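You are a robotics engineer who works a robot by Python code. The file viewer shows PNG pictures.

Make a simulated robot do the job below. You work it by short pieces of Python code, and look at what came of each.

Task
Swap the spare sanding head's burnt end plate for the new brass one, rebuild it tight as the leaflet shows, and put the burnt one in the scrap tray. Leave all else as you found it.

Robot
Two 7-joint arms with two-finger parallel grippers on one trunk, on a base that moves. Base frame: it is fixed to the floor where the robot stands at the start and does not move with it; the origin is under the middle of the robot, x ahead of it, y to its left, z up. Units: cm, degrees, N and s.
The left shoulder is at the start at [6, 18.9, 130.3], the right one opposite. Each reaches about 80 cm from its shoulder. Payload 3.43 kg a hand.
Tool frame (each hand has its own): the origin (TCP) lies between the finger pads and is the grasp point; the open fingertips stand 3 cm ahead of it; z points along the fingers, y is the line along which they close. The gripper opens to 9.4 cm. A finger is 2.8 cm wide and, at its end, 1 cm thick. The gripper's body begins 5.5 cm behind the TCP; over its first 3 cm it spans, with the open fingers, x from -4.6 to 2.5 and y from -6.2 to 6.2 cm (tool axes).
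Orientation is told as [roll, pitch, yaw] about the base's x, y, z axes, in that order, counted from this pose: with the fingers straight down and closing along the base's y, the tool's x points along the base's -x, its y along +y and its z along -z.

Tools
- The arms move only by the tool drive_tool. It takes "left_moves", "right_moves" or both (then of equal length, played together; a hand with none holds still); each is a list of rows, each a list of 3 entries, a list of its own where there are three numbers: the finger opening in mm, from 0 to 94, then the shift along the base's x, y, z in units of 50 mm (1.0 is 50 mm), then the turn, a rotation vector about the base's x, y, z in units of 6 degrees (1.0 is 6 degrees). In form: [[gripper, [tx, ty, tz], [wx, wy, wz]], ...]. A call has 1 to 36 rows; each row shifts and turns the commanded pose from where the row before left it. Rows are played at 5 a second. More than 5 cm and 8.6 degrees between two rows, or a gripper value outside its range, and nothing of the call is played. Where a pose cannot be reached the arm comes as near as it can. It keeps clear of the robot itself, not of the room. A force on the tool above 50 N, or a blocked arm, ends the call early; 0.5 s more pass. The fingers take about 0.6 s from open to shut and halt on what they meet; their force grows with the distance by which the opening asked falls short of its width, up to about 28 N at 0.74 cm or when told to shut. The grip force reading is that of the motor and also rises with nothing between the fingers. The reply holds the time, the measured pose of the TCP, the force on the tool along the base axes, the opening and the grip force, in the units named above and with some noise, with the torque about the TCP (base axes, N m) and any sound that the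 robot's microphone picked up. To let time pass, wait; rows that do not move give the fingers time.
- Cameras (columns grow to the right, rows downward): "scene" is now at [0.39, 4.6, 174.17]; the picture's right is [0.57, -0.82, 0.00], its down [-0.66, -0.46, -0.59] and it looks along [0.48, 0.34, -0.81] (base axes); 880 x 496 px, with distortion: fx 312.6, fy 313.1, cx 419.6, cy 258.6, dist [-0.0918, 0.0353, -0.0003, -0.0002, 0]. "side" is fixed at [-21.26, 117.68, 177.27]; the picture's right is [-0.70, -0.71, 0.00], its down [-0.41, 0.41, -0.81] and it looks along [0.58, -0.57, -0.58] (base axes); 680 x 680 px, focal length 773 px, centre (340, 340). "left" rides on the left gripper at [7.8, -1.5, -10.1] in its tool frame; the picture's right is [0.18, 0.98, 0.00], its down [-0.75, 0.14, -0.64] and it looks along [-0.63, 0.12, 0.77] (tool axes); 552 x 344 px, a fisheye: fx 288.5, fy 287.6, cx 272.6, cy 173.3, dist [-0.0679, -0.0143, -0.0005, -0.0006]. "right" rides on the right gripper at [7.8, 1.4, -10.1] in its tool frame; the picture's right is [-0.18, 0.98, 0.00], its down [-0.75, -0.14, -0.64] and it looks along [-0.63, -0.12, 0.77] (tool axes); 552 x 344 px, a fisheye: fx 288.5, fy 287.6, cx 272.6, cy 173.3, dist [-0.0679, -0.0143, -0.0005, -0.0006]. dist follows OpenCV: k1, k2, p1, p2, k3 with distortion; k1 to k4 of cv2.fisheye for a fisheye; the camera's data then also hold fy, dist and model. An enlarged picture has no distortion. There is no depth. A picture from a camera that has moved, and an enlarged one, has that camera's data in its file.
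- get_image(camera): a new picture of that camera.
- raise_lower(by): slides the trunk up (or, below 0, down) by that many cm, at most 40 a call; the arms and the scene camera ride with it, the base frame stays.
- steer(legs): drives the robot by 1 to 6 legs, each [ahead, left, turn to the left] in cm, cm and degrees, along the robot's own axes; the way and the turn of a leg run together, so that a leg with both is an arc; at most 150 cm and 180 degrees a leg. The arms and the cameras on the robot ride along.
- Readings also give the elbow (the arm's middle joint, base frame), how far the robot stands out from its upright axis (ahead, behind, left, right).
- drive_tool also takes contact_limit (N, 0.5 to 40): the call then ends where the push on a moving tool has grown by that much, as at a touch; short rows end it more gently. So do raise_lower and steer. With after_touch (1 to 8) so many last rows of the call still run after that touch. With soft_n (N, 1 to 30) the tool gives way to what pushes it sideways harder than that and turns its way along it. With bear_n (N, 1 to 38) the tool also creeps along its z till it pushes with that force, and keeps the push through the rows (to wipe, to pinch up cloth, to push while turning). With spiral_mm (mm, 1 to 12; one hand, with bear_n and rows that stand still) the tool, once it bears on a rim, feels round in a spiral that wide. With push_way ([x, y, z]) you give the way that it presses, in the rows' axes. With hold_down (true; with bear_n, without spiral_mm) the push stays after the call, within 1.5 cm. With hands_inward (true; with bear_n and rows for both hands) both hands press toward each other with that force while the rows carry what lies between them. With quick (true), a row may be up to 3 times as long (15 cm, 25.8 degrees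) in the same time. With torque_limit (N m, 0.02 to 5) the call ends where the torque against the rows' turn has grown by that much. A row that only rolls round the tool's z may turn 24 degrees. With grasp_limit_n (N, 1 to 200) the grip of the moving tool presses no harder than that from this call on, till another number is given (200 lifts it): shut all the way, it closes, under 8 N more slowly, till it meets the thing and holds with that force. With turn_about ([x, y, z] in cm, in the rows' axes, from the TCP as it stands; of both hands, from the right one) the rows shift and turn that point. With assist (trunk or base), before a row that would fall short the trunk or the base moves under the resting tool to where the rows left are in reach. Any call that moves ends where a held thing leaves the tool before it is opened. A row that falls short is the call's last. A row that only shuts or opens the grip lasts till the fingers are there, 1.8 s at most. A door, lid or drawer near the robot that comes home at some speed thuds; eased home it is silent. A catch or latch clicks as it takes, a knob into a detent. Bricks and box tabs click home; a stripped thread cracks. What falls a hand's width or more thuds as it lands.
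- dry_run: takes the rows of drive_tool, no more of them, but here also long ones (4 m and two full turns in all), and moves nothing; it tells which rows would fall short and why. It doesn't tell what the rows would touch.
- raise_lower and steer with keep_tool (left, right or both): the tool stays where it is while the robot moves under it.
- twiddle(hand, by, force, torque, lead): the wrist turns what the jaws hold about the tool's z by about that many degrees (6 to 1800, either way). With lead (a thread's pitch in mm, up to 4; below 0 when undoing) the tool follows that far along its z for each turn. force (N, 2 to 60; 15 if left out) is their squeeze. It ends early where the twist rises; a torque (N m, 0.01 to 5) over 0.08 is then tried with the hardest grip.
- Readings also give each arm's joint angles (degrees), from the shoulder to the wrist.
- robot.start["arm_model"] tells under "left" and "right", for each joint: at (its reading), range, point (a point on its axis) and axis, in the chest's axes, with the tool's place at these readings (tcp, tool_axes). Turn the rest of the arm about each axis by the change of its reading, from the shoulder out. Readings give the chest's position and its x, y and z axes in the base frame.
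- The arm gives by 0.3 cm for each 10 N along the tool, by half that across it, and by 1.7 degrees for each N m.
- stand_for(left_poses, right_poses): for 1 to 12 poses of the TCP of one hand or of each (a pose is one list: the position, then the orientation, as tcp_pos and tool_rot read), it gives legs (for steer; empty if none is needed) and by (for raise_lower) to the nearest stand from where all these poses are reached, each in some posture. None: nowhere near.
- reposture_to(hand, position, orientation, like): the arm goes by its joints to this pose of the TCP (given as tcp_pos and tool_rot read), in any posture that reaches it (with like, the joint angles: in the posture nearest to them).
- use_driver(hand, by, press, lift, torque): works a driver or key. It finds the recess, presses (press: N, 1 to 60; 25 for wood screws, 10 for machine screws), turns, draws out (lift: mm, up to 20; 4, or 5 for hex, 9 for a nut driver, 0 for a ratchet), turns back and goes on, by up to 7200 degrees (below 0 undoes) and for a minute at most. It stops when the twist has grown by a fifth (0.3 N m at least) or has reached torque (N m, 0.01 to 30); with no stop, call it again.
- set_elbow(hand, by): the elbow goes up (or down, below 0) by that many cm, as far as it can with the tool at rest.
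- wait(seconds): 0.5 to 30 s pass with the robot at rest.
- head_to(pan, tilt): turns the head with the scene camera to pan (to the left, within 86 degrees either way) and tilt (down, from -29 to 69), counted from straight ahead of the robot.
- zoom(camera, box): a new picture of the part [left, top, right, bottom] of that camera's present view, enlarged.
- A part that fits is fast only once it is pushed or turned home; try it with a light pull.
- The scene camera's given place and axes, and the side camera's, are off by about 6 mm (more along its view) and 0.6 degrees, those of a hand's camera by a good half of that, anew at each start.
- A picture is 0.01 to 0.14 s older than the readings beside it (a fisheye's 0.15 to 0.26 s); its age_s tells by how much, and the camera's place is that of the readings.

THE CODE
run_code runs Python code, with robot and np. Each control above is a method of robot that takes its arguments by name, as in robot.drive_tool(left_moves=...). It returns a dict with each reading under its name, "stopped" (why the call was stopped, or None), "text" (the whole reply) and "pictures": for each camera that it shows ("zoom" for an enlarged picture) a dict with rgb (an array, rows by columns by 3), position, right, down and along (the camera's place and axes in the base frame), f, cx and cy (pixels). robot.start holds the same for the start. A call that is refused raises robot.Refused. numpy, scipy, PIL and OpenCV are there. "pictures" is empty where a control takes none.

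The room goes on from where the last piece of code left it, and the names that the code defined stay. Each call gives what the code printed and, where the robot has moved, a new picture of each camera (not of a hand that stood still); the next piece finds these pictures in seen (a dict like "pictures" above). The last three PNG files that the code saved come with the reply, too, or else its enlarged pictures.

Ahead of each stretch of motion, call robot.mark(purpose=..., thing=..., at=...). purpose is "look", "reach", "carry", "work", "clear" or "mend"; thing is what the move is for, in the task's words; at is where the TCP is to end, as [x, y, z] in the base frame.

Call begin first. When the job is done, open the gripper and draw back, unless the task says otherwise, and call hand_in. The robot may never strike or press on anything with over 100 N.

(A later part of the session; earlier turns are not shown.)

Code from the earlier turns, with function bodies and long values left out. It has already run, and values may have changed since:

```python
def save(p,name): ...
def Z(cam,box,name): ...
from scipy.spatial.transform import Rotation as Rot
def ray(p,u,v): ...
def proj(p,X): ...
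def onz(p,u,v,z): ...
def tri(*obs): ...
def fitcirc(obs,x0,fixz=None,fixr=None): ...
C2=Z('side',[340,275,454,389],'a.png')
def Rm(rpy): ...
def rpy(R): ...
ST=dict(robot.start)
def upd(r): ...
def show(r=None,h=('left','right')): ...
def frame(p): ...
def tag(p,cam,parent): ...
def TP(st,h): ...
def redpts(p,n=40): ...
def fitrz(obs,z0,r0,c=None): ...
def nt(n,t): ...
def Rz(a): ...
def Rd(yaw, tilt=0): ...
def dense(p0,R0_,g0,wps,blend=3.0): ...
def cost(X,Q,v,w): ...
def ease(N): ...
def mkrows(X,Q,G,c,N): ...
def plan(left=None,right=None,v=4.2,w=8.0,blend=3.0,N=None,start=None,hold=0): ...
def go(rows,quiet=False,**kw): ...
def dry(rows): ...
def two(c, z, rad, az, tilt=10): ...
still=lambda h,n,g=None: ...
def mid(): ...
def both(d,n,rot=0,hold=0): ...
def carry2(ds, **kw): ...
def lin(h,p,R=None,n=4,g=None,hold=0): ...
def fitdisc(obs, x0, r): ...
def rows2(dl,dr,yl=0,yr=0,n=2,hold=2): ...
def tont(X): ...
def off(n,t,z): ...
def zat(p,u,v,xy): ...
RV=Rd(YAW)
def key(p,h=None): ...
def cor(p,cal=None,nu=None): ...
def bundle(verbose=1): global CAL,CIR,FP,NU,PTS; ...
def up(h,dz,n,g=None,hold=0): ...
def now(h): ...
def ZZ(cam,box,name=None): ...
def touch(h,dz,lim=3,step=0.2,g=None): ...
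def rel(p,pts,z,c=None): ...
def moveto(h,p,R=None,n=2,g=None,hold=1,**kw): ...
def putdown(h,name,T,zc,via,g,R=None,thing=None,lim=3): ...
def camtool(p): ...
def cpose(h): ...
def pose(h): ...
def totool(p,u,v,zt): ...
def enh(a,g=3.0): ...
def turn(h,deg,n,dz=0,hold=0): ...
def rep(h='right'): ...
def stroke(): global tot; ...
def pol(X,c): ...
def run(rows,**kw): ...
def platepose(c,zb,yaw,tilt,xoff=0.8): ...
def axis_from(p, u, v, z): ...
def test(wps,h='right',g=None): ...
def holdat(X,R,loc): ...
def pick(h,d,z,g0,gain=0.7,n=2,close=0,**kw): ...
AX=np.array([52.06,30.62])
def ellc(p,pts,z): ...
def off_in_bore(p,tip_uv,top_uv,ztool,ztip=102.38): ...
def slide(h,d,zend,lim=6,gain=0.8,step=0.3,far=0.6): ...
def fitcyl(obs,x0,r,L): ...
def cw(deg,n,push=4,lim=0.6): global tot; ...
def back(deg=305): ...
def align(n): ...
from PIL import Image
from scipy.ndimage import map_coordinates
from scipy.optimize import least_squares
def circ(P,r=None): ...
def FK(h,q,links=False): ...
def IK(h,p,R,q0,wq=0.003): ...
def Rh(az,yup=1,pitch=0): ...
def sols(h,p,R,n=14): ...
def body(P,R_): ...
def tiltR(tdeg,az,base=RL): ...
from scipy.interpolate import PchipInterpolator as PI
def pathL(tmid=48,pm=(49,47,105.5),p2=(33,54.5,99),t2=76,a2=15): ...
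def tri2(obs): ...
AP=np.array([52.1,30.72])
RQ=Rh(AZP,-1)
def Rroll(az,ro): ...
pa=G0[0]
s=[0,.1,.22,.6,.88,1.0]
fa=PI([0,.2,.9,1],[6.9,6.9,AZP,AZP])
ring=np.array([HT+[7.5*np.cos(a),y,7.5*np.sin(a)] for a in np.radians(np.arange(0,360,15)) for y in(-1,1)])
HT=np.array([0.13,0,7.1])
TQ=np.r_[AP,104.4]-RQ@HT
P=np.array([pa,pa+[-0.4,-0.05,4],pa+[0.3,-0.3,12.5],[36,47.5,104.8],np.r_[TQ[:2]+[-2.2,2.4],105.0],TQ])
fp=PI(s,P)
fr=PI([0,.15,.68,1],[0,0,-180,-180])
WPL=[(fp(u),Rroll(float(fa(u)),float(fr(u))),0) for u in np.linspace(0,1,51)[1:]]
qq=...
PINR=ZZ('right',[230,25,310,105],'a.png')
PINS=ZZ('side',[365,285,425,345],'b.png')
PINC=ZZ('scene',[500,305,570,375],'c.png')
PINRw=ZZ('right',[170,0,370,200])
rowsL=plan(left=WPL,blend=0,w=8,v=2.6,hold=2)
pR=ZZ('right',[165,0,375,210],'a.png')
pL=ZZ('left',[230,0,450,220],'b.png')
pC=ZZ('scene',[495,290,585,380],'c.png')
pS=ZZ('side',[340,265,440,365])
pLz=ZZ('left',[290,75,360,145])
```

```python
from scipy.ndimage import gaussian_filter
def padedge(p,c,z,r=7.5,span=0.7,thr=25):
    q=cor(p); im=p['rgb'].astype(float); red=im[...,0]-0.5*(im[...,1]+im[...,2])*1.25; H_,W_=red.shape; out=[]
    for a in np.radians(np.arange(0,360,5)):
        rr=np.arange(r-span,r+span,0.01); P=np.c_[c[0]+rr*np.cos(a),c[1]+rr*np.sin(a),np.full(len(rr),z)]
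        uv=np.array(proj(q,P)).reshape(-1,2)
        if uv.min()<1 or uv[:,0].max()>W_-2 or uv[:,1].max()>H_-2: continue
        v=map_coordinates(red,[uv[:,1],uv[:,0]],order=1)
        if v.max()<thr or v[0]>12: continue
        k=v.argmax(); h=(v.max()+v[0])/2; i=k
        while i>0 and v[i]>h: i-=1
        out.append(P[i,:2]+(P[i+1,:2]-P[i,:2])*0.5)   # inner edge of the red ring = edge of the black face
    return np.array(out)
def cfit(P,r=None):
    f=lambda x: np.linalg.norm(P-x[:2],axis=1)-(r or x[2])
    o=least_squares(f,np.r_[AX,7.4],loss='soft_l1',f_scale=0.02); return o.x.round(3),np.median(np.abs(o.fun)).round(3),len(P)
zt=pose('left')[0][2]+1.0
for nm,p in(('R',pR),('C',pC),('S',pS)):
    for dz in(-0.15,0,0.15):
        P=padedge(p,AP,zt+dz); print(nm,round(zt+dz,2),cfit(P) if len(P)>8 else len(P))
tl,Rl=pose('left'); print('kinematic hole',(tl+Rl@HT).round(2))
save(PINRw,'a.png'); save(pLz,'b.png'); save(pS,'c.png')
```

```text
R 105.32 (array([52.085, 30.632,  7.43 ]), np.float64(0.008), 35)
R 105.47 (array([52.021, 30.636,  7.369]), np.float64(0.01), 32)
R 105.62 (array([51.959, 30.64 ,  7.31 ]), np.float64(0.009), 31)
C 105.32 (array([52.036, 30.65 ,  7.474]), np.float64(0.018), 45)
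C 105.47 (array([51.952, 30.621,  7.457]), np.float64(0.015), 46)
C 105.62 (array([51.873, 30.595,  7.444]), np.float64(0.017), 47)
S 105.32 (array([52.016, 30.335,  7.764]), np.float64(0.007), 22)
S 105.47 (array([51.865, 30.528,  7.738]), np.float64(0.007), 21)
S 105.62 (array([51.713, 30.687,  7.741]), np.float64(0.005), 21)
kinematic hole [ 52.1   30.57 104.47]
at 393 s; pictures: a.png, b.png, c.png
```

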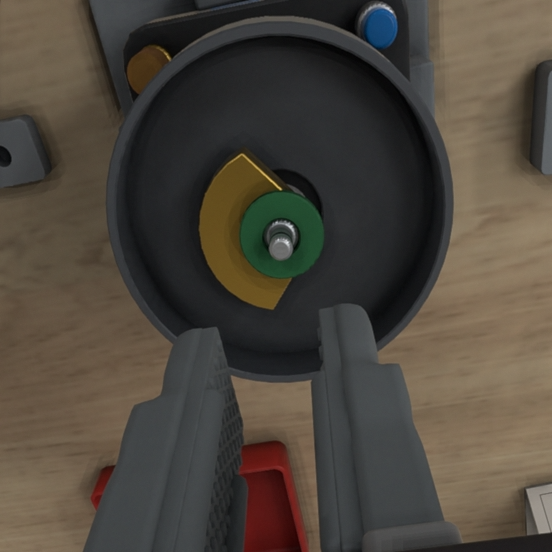

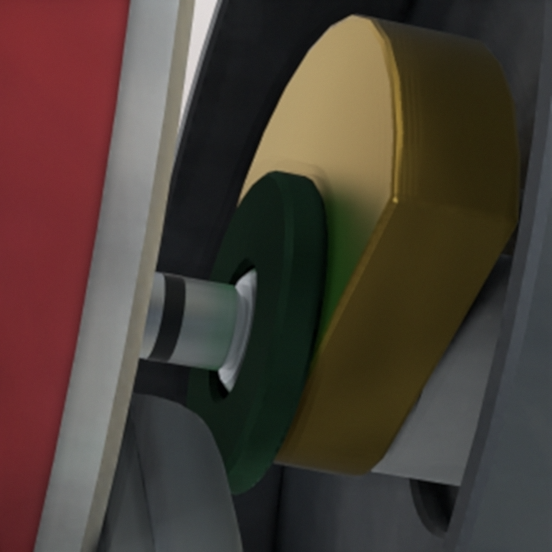

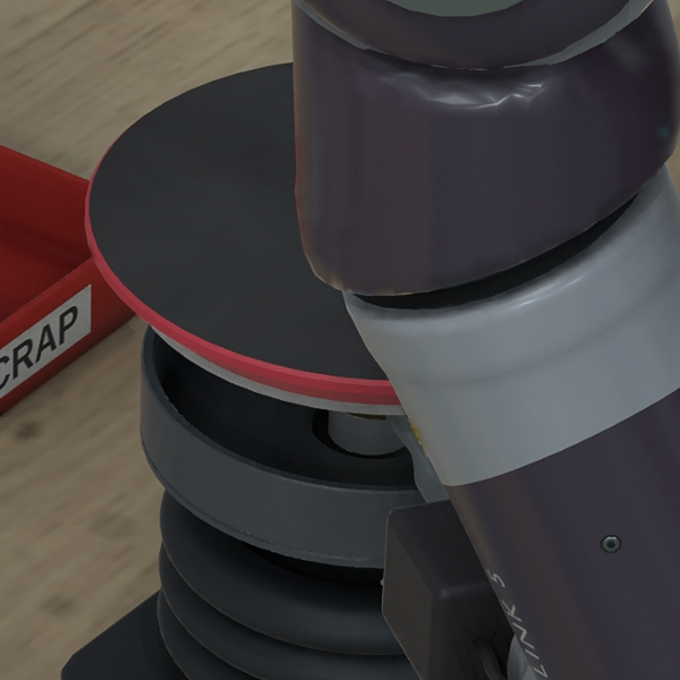

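```python
pT=ZZ('left',[265,0,325,60],'a.png'); pB=ZZ('left',[245,175,305,235],'b.png')
def azr(p,u,v):
    o,d=ray(cor(p),u,v); return np.degrees(np.arctan2(d[1],d[0])),np.degrees(np.arcsin(d[2]/np.linalg.norm(d))),o
for nm,p,uv in(('pin ring',pLz,(170,318)),('pin top',pLz,(176,275)),('pin bot',pLz,(162,361)),('red t',pL,(115,86)),('red b',pL,(67,527)),('grey t',pL,(158,140)),('grey b',pL,(95,511))): print(nm,azr(p,*uv))
```

```text
pin ring (np.float64(-1.8001156262230362), np.float64(-12.28626343655182), array([ 33.03093164,  31.26451961, 106.15725179]))
pin top (np.float64(-2.9910094890716103), np.float64(-12.22555294610054), array([ 33.03093164,  31.26451961, 106.15725179]))
pin bot (np.float64(-0.5884053040990112), np.float64(-12.287916405570549), array([ 33.03093164,  31.26451961, 106.15725179]))
red t (np.float64(-25.46262473475924), np.float64(-2.8203686591263355), array([ 33.03093164,  31.26451961, 106.15725179]))
red b (np.float64(20.151095530654743), np.float64(-5.00933085007557), array([ 33.03093164,  31.26451961, 106.15725179]))
grey t (np.float64(-22.04213445992402), np.float64(-7.8250880858287415), array([ 33.03093164,  31.26451961, 106.15725179]))
grey b (np.float64(17.9157578775698), np.float64(-7.998676052539777), array([ 33.03093164,  31.26451961, 106.15725179]))
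at 393 s; pictures: a.png, b.png
```

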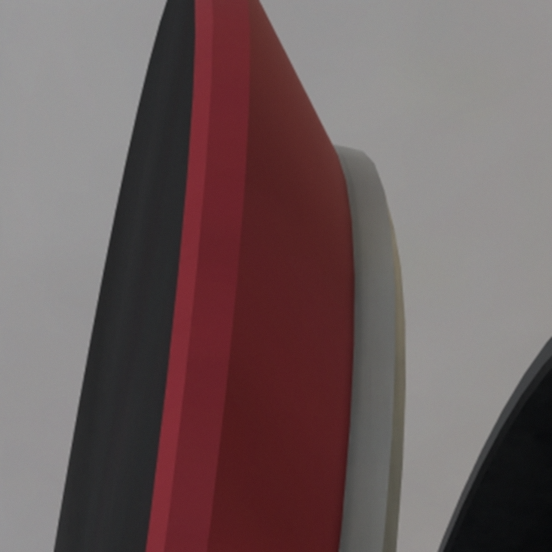

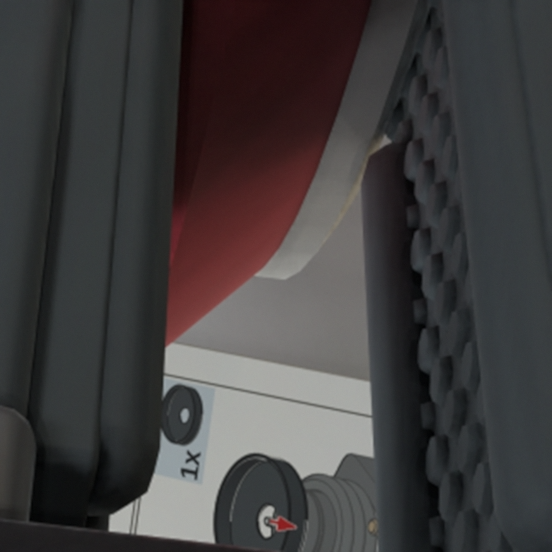

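```python
a1=azr(pT,350,147); a2=azr(pB,272,278); ap=azr(pLz,169,318)
print(a1[:2],a2[:2]); half=(a2[0]-a1[0])/2; D=6.55/np.sin(np.radians(half)); ac=(a1[0]+a2[0])/2
o=a1[2]; print('bearing pad',ac,'pin',ap[0],'lateral cm',np.radians(ap[0]-ac)*D,'D',D,'centre',o[:2]+D*np.array([np.cos(np.radians(ac)),np.sin(np.radians(ac))]))
print('z at tangents',[o[2]+np.tan(np.radians(a[1]))*D*np.cos(np.radians(half)) for a in(a1,a2)])
# washer and shroud rim as range cues
b1=azr(pLz,292,172); b2=azr(pLz,235,494); print('washer',b1[0],b2[0],(b1[0]+b2[0])/2)
c1=azr(pL,235,175); c2=azr(pL,232,516); print('shroud',c1[0],c2[0],(c1[0]+c2[0])/2,6.1/np.sin(np.radians((c2[0]-c1[0])/2)))
# tilt from the right camera
ptsR=[]
q=cor(pR); P=padedge(pR,AP,105.3); uvR=np.array(proj(q,np.c_[P,np.full(len(P),105.3)])).reshape(-1,2)
q=cor(pC); P=padedge(pC,AP,105.3); uvC=np.array(proj(q,np.c_[P,np.full(len(P),105.3)])).reshape(-1,2)
print(fitdisc([(pR,uvR)],[52,30.6,105.3],7.45),fitdisc([(pR,uvR),(pC,uvC)],[52,30.6,105.3],7.45))
```

```text
(np.float64(-22.07824586555973), np.float64(-7.339958781595981)) (np.float64(17.997282298198897), np.float64(-7.454254289703504))
bearing pad -2.0404817836804163 pin -1.795617511136419 lateral cm 0.08169712148708078 D 19.116305580007445 centre [52.13511595 30.58387212]
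z at tangents [np.float64(103.84390155035865), np.float64(103.80747222690621)]
washer -6.253544055491907 2.7946356623689375 -1.7294541965614847
shroud -20.492270781307262 16.438262025545146 -2.027004377881058 19.259323696543763
(array([ 52.04,  30.65, 105.23]), array([ 2.1, -0.6]), 0.012) (array([ 52.09,  30.66, 105.29]), array([ 1.8, -0.9]), 0.063)
at 393 s; pictures: none, as the robot has not moved
```

```python
def zedge(p,u,v,r):
    o,d=ray(cor(p),u,v); c=np.array([52.135,30.584]); dh=d[:2]; a=dh@dh; b=2*dh@(o[:2]-c); cc=(o[:2]-c)@(o[:2]-c)-r*r
    disc=max(b*b-4*a*cc,0); t=(-b-np.sqrt(disc))/(2*a); return (o+t*d).round(2)
im=pLz['rgb'].astype(float); 
for v in(100,300): print(v,[(u,im[v,u].astype(int).tolist()) for u in range(80,190,6)])
print('red/grey near',zedge(pLz,90,300,6.55),'tangent',zedge(pT,336,145,6.55),zedge(pB,257,275,6.55))
print('grey bottom near',zedge(pLz,140,300,6.55),'tangent',zedge(pT,366,151,6.55),zedge(pB,288,279,6.55))
print(np.degrees(Rot.from_matrix(pose('left')[1]@RQ.T).as_rotvec()), np.degrees(Rot.from_matrix(camtool(pLz)[1]@RQ.T).as_rotvec()),camtool(pLz)[0])
```

```text
100 [(80, [129, 47, 50]), (86, [129, 46, 50]), (92, [129, 46, 50]), (98, [130, 47, 51]), (104, [130, 48, 53]), (110, [122, 45, 49]), (116, [103, 59, 60]), (122, [129, 129, 128]), (128, [143, 143, 141]), (134, [150, 150, 148]), (140, [150, 150, 150]), (146, [153, 154, 152]), (152, [155, 156, 155]), (158, [158, 159, 157]), (164, [163, 163, 161]), (170, [126, 121, 108]), (176, [133, 127, 112]), (182, [192, 186, 180]), (188, [120, 120, 121])]
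300 [(80, [104, 39, 43]), (86, [105, 101, 101]), (92, [115, 116, 114]), (98, [124, 125, 123]), (104, [128, 128, 128]), (110, [130, 130, 129]), (116, [131, 132, 131]), (122, [132, 135, 134]), (128, [136, 139, 138]), (134, [112, 109, 100]), (140, [115, 112, 102]), (146, [127, 123, 108]), (152, [91, 94, 92]), (158, [95, 97, 97]), (164, [61, 63, 63]), (170, [24, 24, 24]), (176, [24, 25, 25]), (182, [23, 25, 24]), (188, [102, 107, 102])]
red/grey near [ 45.59  30.84 103.94] tangent [ 49.4   24.63 104.  ] [ 49.78  36.7  103.99]
grey bottom near [ 45.59  30.79 103.63] tangent [ 49.46  24.6  103.74] [ 49.79  36.7  103.71]
[ 0.31211842 -0.21091468 -0.34223622] [ 0.27171471 -0.23280859 -0.28447405] [ 45.95406485  34.04247205 104.55109454]
at 393 s; pictures: none, as the robot has not moved
```

```python
T0=pose('left')[0]
r=go({'left_moves':[[0,[0.11/5,0.07/5,-.3/5],[0,0,0]]]+up('left',-0.55,2)+still('left',1)},contact_limit=3); print(pose('left')[0],pose('left')[0]-T0)
def padcheck():
    global pR,pLz,pC
    pR=ZZ('right',[165,0,375,210]); pC=ZZ('scene',[495,290,585,380]); pLz=ZZ('left',[280,75,350,145],'a.png')
    zt=pose('left')[0][2]+0.8
    print('R',cfit(padedge(pR,AP,zt)),'C',cfit(padedge(pC,AP,zt+0.08)),'kin',(pose('left')[0]+pose('left')[1]@HT).round(2))
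padcheck()
```

```text
stopped: None t 394.4
left [46.01, 34.2, 103.54] [-90.2, 0.2, 61.6] F [-0.2, -0.5, -1.4] M [0.06, 0.12, -0.02] w 2.03 28.1
left joints allow a turn about the tool's z of: [250.0, -110.0]
[ 45.95276249  34.22969835 103.61021259] [ 0.03573006  0.17346233 -0.85533468]
R (array([52.181, 30.812,  7.471]), np.float64(0.012), 36) C (array([52.11 , 30.745,  7.46 ]), np.float64(0.021), 44) kin [ 52.14  30.74 103.65]
at 394 s; pictures: scene, left, side, a.png
```

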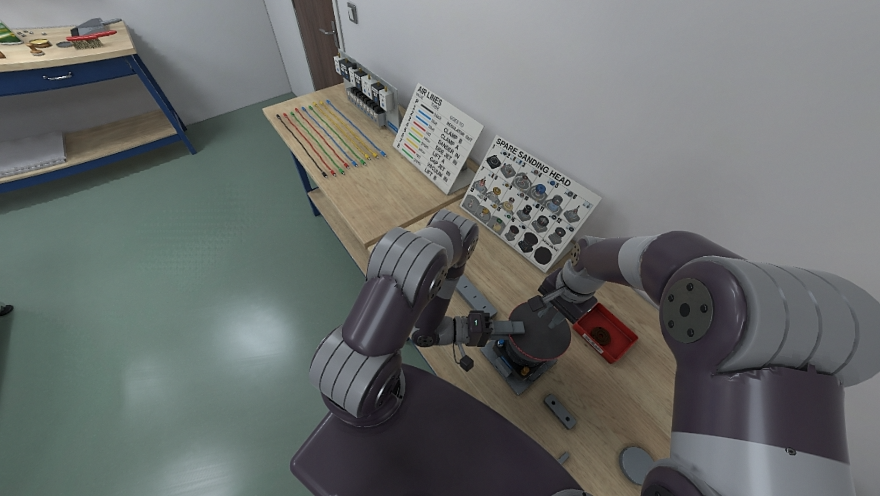

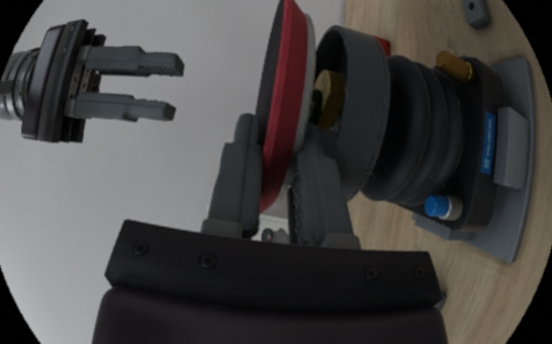

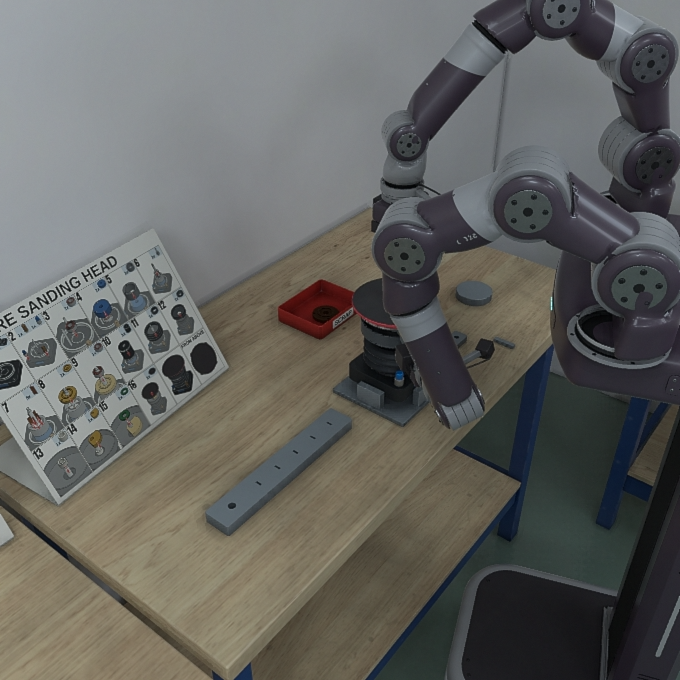

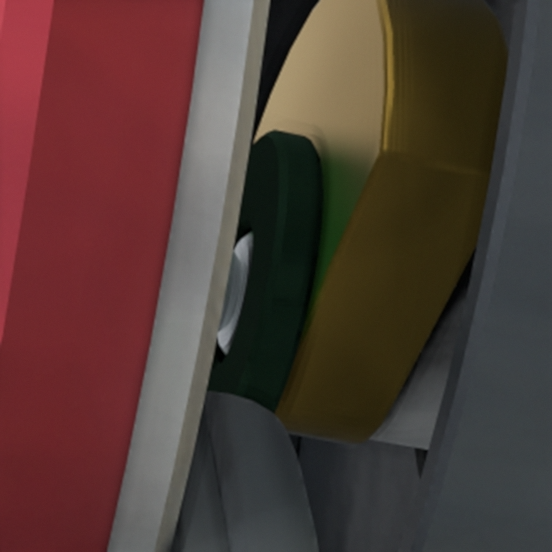

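```python
pT=ZZ('left',[265,0,325,60]); pB=ZZ('left',[245,175,305,235])
a1=azr(pT,350,147); a2=azr(pB,272,278); ac=(a1[0]+a2[0])/2
s1=azr(pLz,251,233); s2=azr(pLz,224,353); ap=(s1[0]+s2[0])/2
dy=np.radians(ap-ac)*19.1; print(ac,ap,dy)
dy=float(np.clip(dy,-0.15,0.05))
T0=pose('left')[0]
r=go({'left_moves':[[0,[0.02/5,dy/5,-.1/5],[0,0,0]]]+up('left',-0.6,5)+still('left',1)},contact_limit=3); print(pose('left')[0],pose('left')[0]-T0)
padcheck()
```

```text
-2.1534781004013386 -2.519826231906987 -0.12212503907308231
stopped: stopped in row 6 (left hand): the force on the tool changed by as much as was asked; the commanded pose now lies on the row's line, as far along as the tool got t 396.2
left [45.97, 34.25, 103.21] [-90.1, 0.3, 61.6] F [0.3, 0.2, -2.2] M [0.04, 0.15, -0.02] w 2.03 27.6
left joints allow a turn about the tool's z of: [250.0, -110.0]
stopped in row 6 (left hand): the force on the tool changed by as much as was asked; the commanded pose now lies on the row's line, as far along as the tool got
[ 46.03071656  34.17038416 103.2431191 ] [ 0.07795407 -0.05931419 -0.3670935 ]
R (array([52.104, 30.648,  7.423]), np.float64(0.011), 37) C (array([52.054, 30.671,  7.449]), np.float64(0.02), 44) kin [ 52.22  30.68 103.26]
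at 396 s; pictures: scene, left, side, a.png
```

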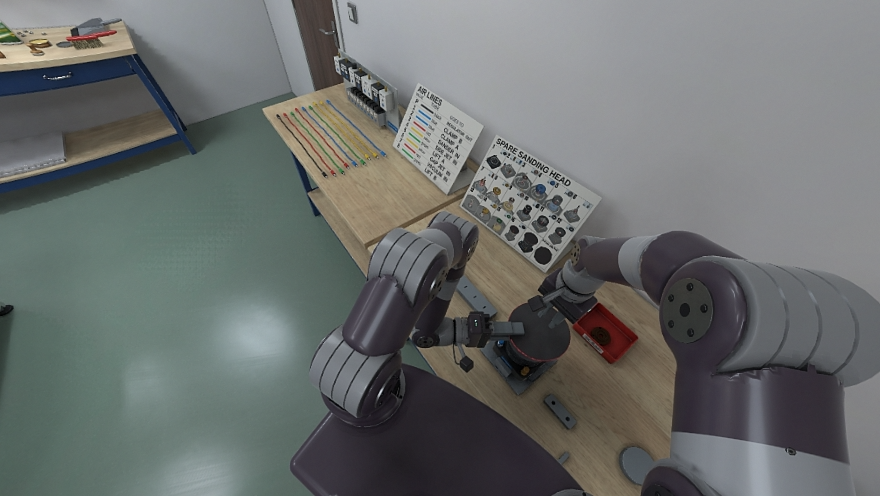

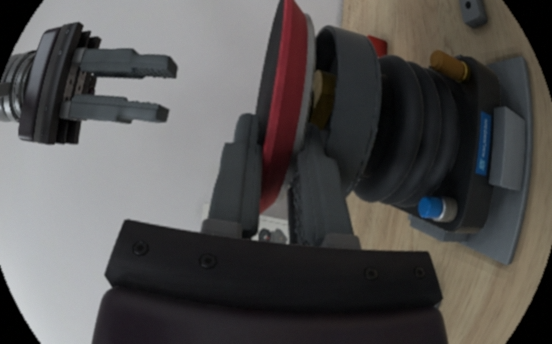

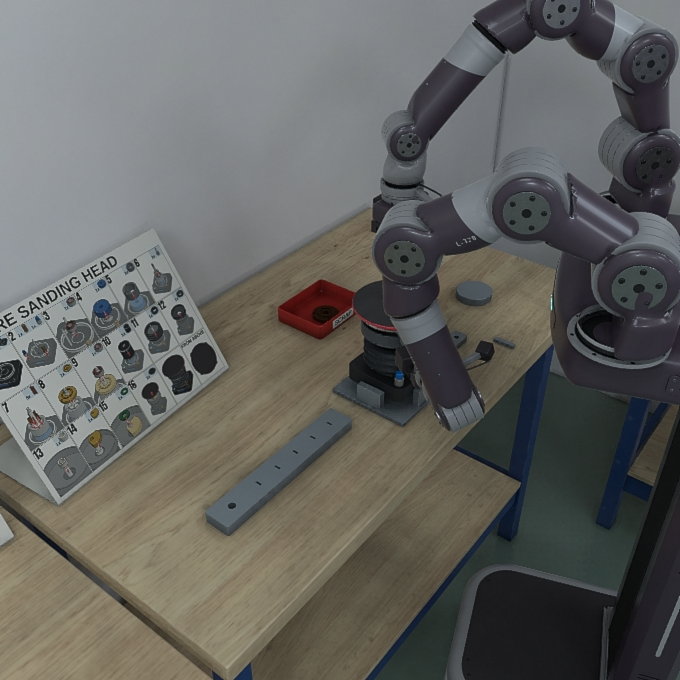

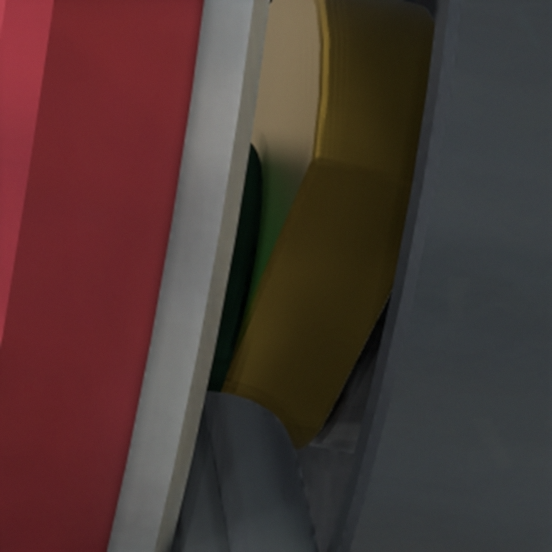

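```python
T0=pose('left')[0]
r=go({'left_moves':up('left',-0.2,2)+still('left',4)}); print(pose('left')[0]-T0,r.get('left_mean force'),r.get('heard'))
padcheck()
```

```text
stopped: None t 397.4
left [46.03, 34.15, 102.96] [-90.4, 0.2, 61.6] F [-0.9, -0.5, 3.5] M [0.05, 0.09, 0.0] w 2.03 27.7
left joints allow a turn about the tool's z of: [250.0, -110.0]
[-0.00664398 -0.02922092 -0.24348625] [-0.76, -0.18, 1.43] None
R (array([52.186, 30.667,  7.482]), np.float64(0.013), 35) C (array([52.118, 30.707,  7.468]), np.float64(0.027), 45) kin [ 52.21  30.65 103.05]
at 397 s; pictures: scene, side, a.png
```

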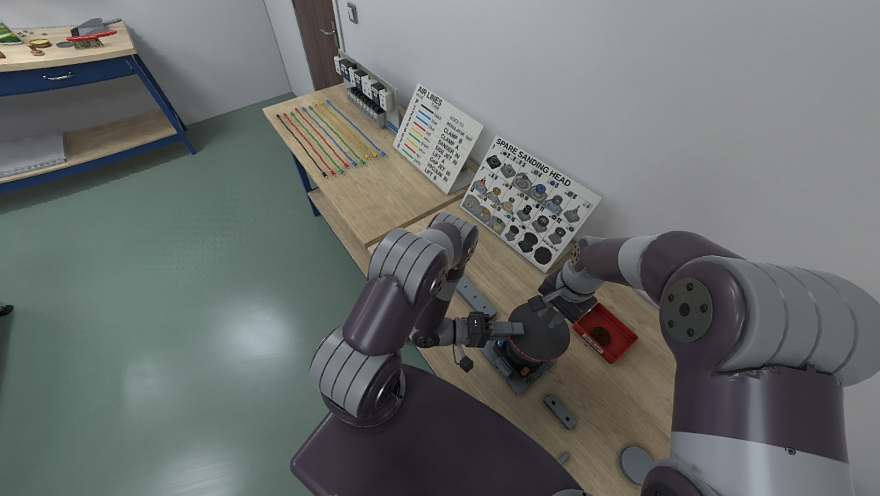

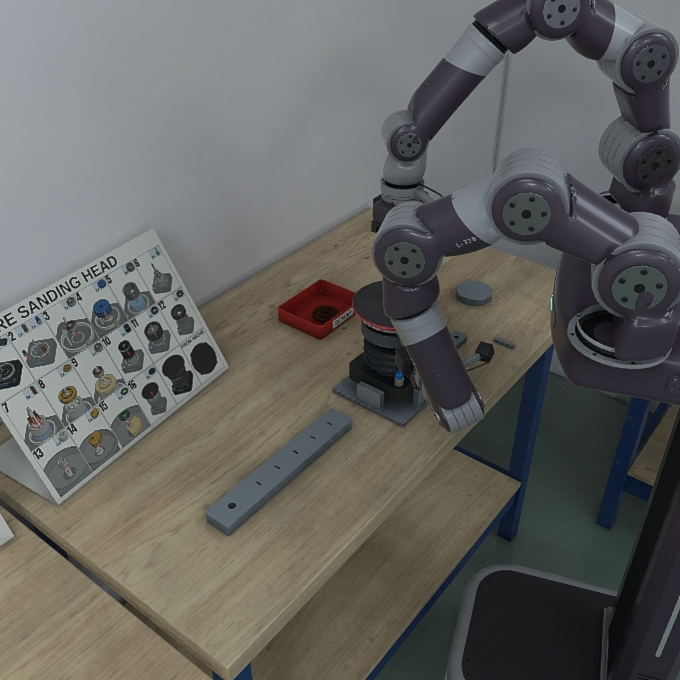

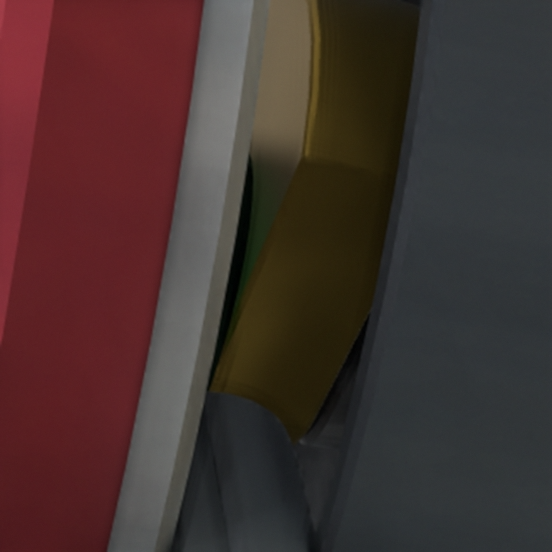

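```python
robot.mark(purpose='reach',thing='pad',at=[52.12,30.68,107.3])
rr_=lin('right',np.array([52.12,30.68,107.4]),RV,n=5,g=26,hold=1)
rl_=up('left',0.0,3)+up('left',0.2,2)+still('left',1)
r=run({'left_moves':rl_,'right_moves':rr_}); print(pose('left')[0],pose('right')[0])
robot.mark(purpose='clear',thing='pad',at=(pose('left')[0]-RQ[:,2]*7).round(2).tolist())
r=go({'left_moves':[[24,[0,0,0.06/5],[0,0,0]]]+still('left',2,24)}); print(pose('left')[0],r.get('heard'))
pL=ZZ('left',[220,0,440,220],'a.png'); pS=ZZ('side',[340,275,440,375],'b.png')
```

```text
stopped: None t 399.7
left [45.98, 34.14, 103.29] [-90.3, 0.1, 61.7] F [-0.7, -0.8, -1.3] M [0.06, 0.11, -0.05] w 2.0 27.4
right [51.88, 30.58, 107.56] [-0.2, 0.0, 7.3] F [0.6, 0.0, 0.3] M [-0.03, 0.0, -0.01] w 2.59 0.0
left joints allow a turn about the tool's z of: [250.0, -110.0]
right joints allow a turn about the tool's z of: [120.0, -210.0]
[ 46.0112861   34.13491163 103.29459548] [ 51.91368074  30.59230299 107.52615958]
stopped: None t 400.6
left [46.03, 34.16, 103.43] [-90.2, -0.2, 61.6] F [0.3, 0.2, -0.3] M [0.0, 0.01, 0.0] w 2.42 0.2
left joints allow a turn about the tool's z of: [250.0, -110.0]
[ 46.10813656  34.15374153 103.41689724] None
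at 401 s; pictures: scene, right, left, side, a.png, b.png
```

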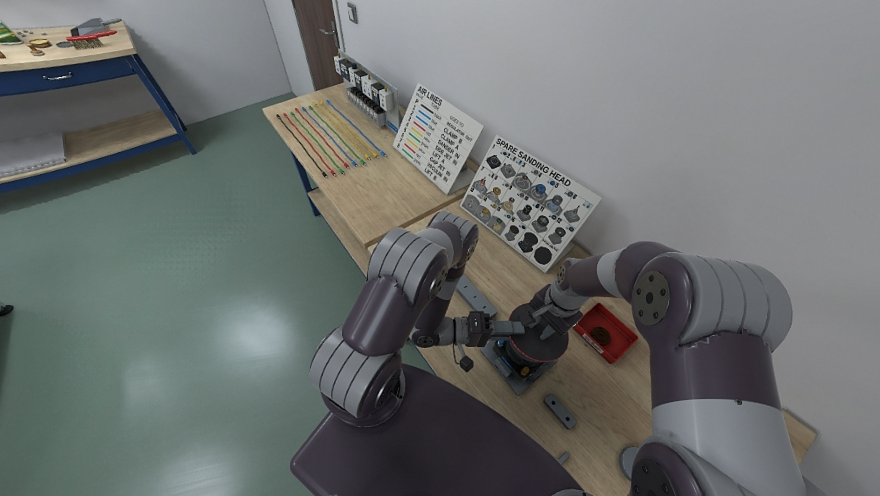

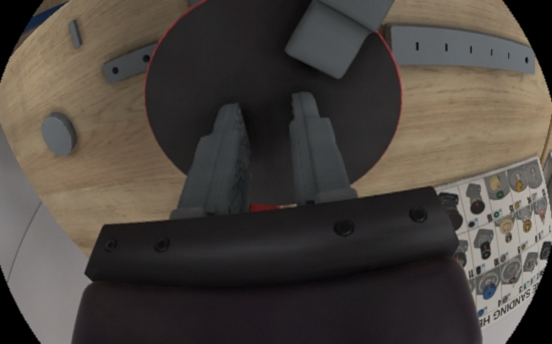

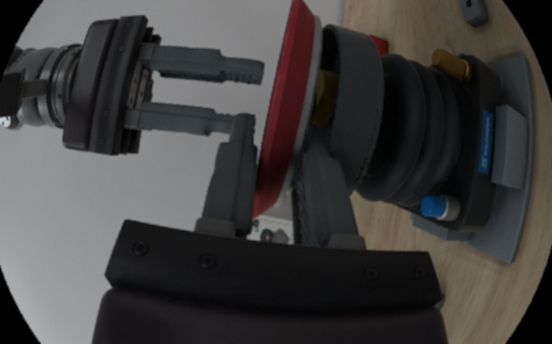

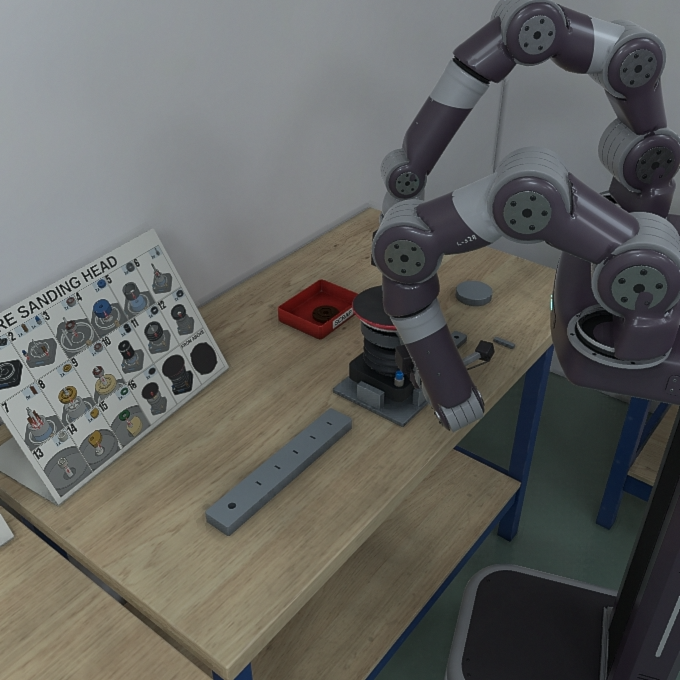

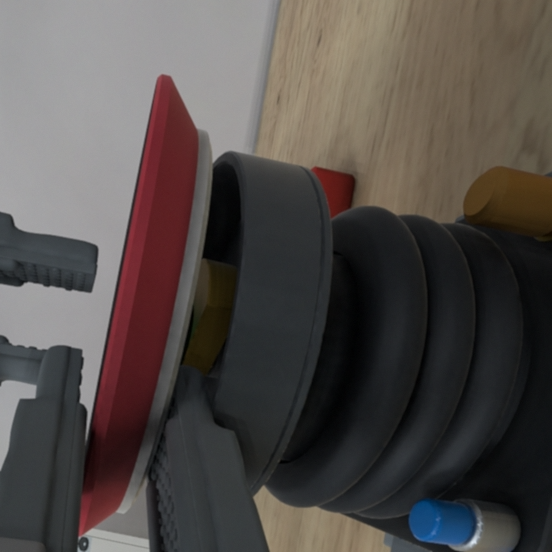

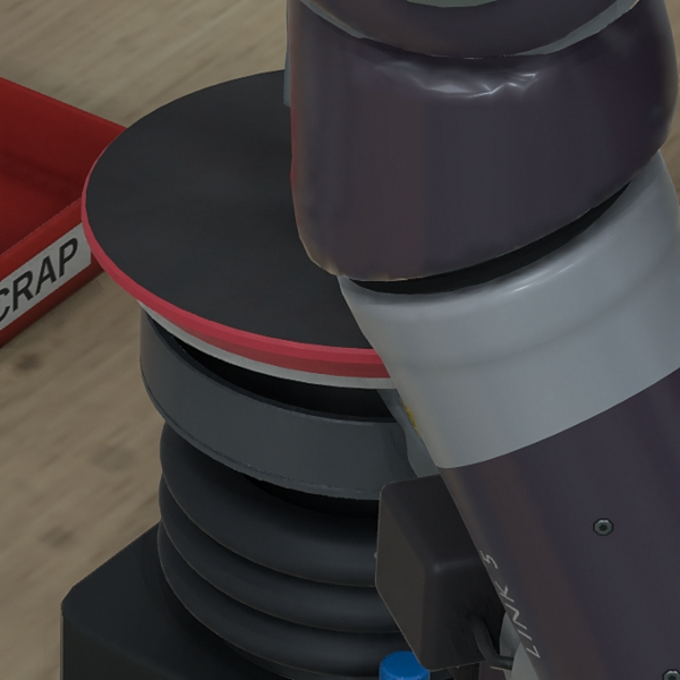

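```python
e=-RQ[:,2]
rows=[[24,(e*0.4/5+[0,0,-0.1/5]).tolist(),[0,0,0]]]+[[24,(e*0.6/5).tolist(),[0,0,0]]]*5+[[26,(e*1.0/5).tolist(),[0,0,0]]]*4
r=run({'left_moves':rows},contact_limit=5); print(pose('left')[0],r.get('heard'))
pL=ZZ('left',[220,0,440,220],'a.png'); pS=ZZ('side',[340,275,454,389],'b.png')
```

```text
stopped: stopped in row 3 (left hand): the force on the tool changed by as much as was asked; the commanded pose now lies on the row's line, as far along as the tool got t 401.8
left [45.34, 34.4, 103.2] [-90.4, -0.1, 61.6] F [-0.7, 0.9, 2.9] M [-0.03, -0.05, 0.0] w 2.38 0.1
left joints allow a turn about the tool's z of: [250.0, -110.0]
stopped in row 3 (left hand): the force on the tool changed by as much as was asked; the commanded pose now lies on the row's line, as far along as the tool got
[ 45.29813383  34.39655392 103.29869766] None
at 402 s; pictures: scene, left, side, a.png, b.png
```

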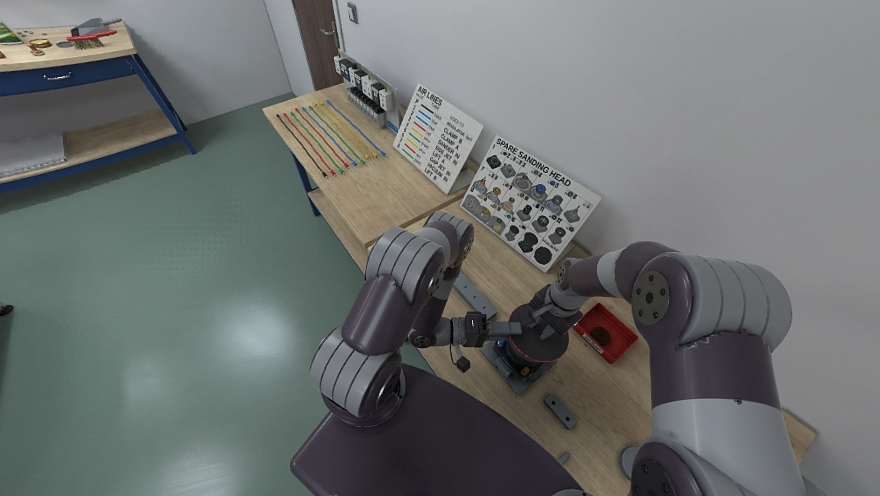

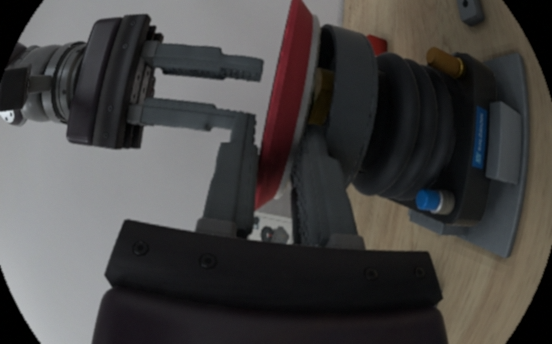

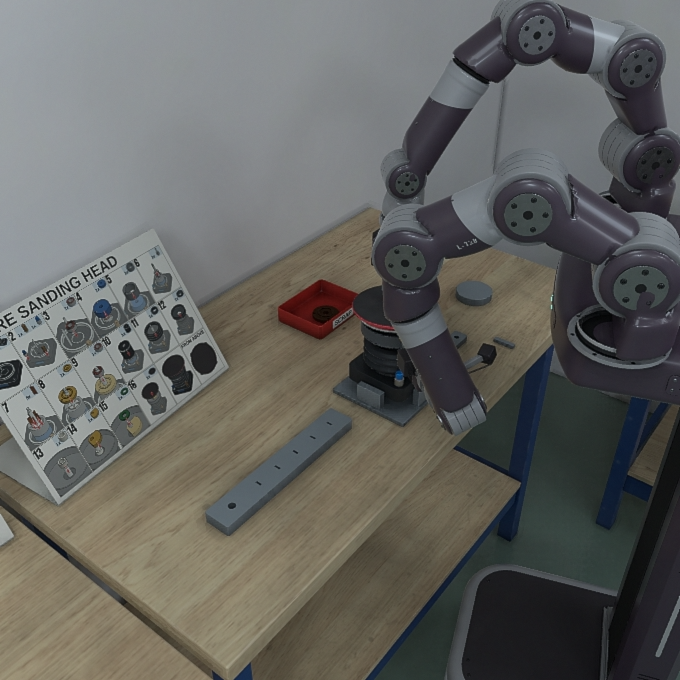

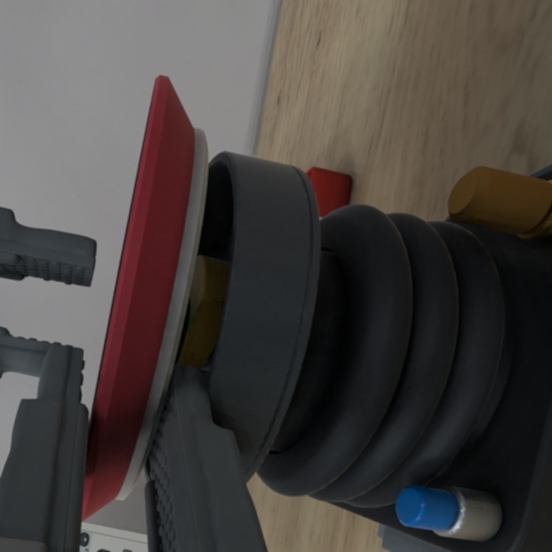

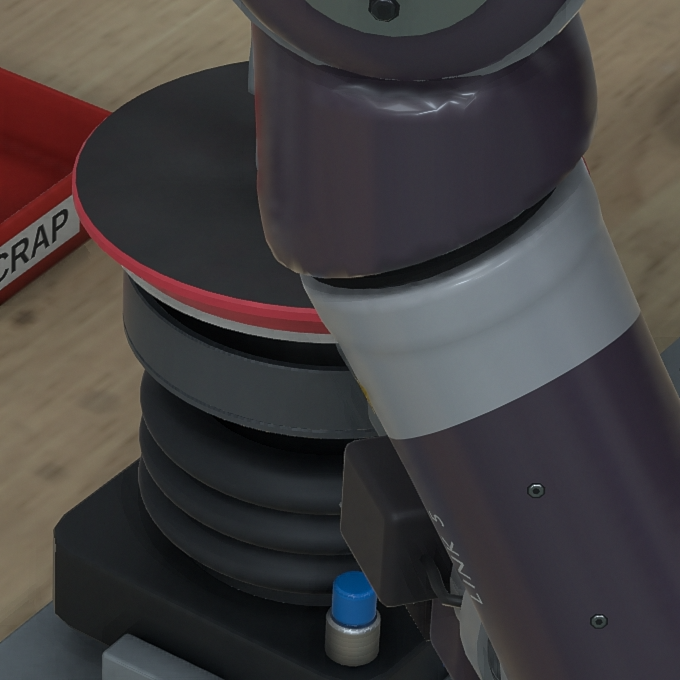

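```python
rows=[[24,(e*0.2/5+[0,0,0.15/5]).tolist(),[0,0,0]]]+[[24,(e*0.5/5).tolist(),[0,0,0]]]*4+[[24,(e*1.0/5).tolist(),[0,0,0]]]*4
r=run({'left_moves':rows},contact_limit=7); print(pose('left')[0],r.get('heard'))
pL=ZZ('left',[220,0,440,220],'a.png'); pS=ZZ('side',[340,275,454,389],'b.png')
```

```text
stopped: None t 404.8
left [40.07, 37.32, 103.36] [-90.3, -0.2, 61.7] F [0.2, 0.1, -0.5] M [0.02, 0.01, -0.02] w 2.45 0.0
left joints allow a turn about the tool's z of: [250.0, -120.0]
[ 40.09389318  37.28773262 103.38487408] None
at 405 s; pictures: scene, left, side, a.png, b.png
```

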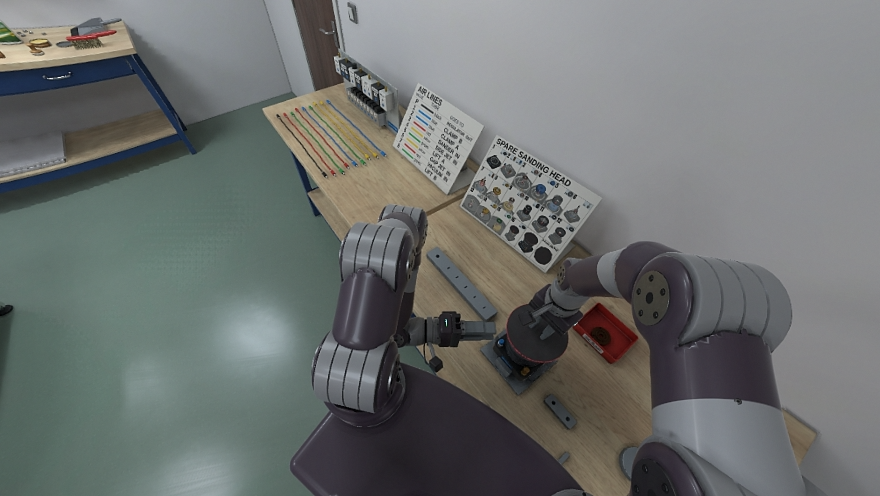

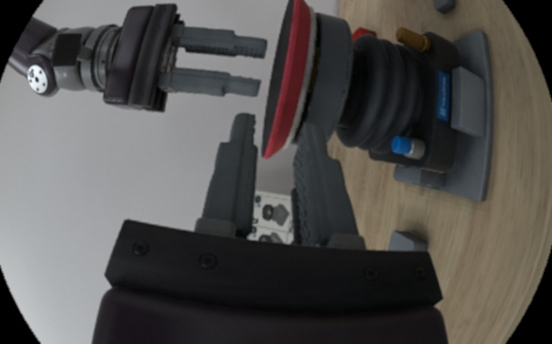

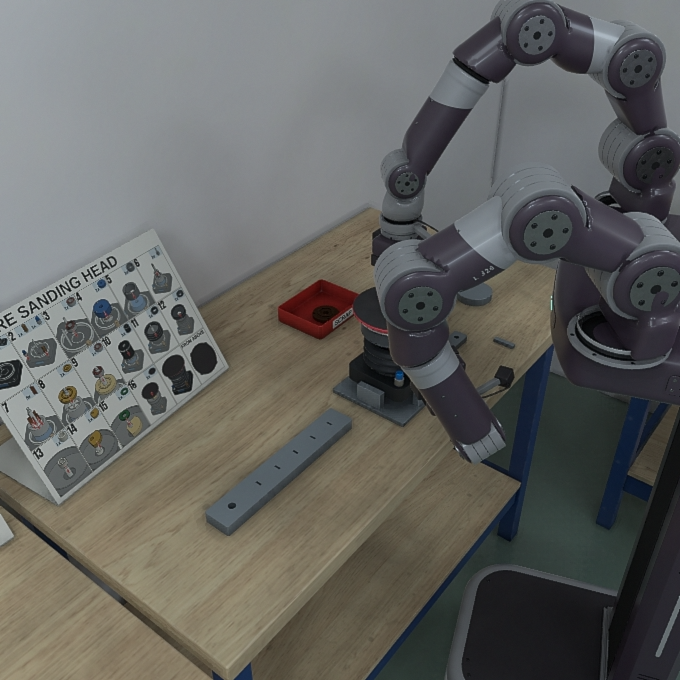

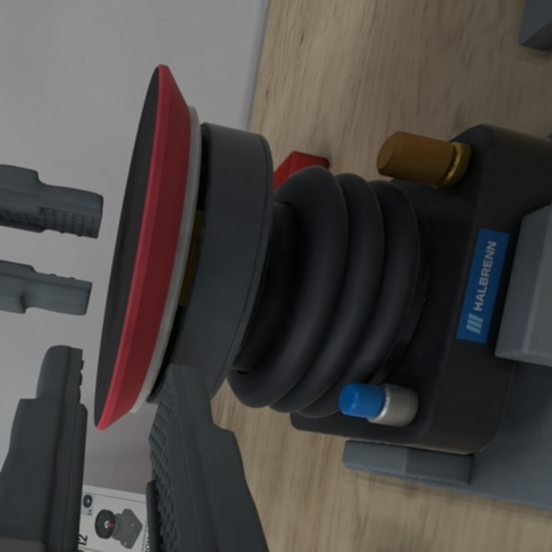

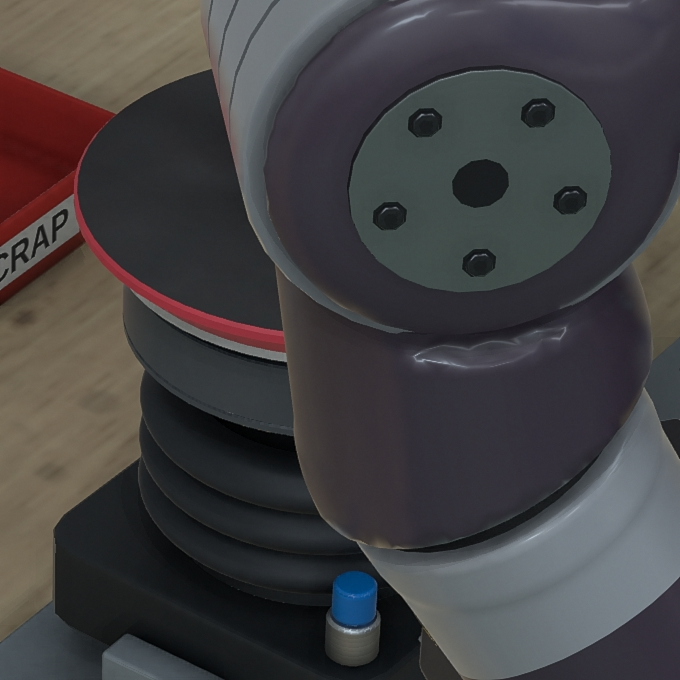

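```python
robot.mark(purpose='work',thing='pad',at=[52.12,30.68,106.0])
pa=pose('right')[0]; d=np.array([52.12,30.68])-pa[:2]
rows=[[26,[d[0]*.4/5,d[1]*.4/5,-.45/5],[0,0,0]]]*2+up('right',-1.2,8)+still('right',1)
r=go({'right_moves':rows},contact_limit=12); print(pose('right')[0],r.get('heard'))
pL=ZZ('left',[230,0,400,170],'a.png'); pS=ZZ('side',[340,275,454,389])
Image.fromarray(np.hstack([pS['rgb'],C2['rgb']])).save('b.png')
```

```text
stopped: stopped in row 9 (right hand): the force on the tool changed by as much as was asked; the commanded pose now lies on the row's line, as far along as the tool got t 407.2
right [52.15, 30.73, 106.15] [-0.2, 0.0, 7.3] F [0.2, 0.1, 1.0] M [0.01, -0.03, 0.04] w 2.59 0.1
right joints allow a turn about the tool's z of: [120.0, -210.0]
heard: snap
stopped in row 9 (right hand): the force on the tool changed by as much as was asked; the commanded pose now lies on the row's line, as far along as the tool got
[ 52.22946356  30.7028093  106.12175534] snap
at 407 s; pictures: scene, right, side, a.png, b.png
```

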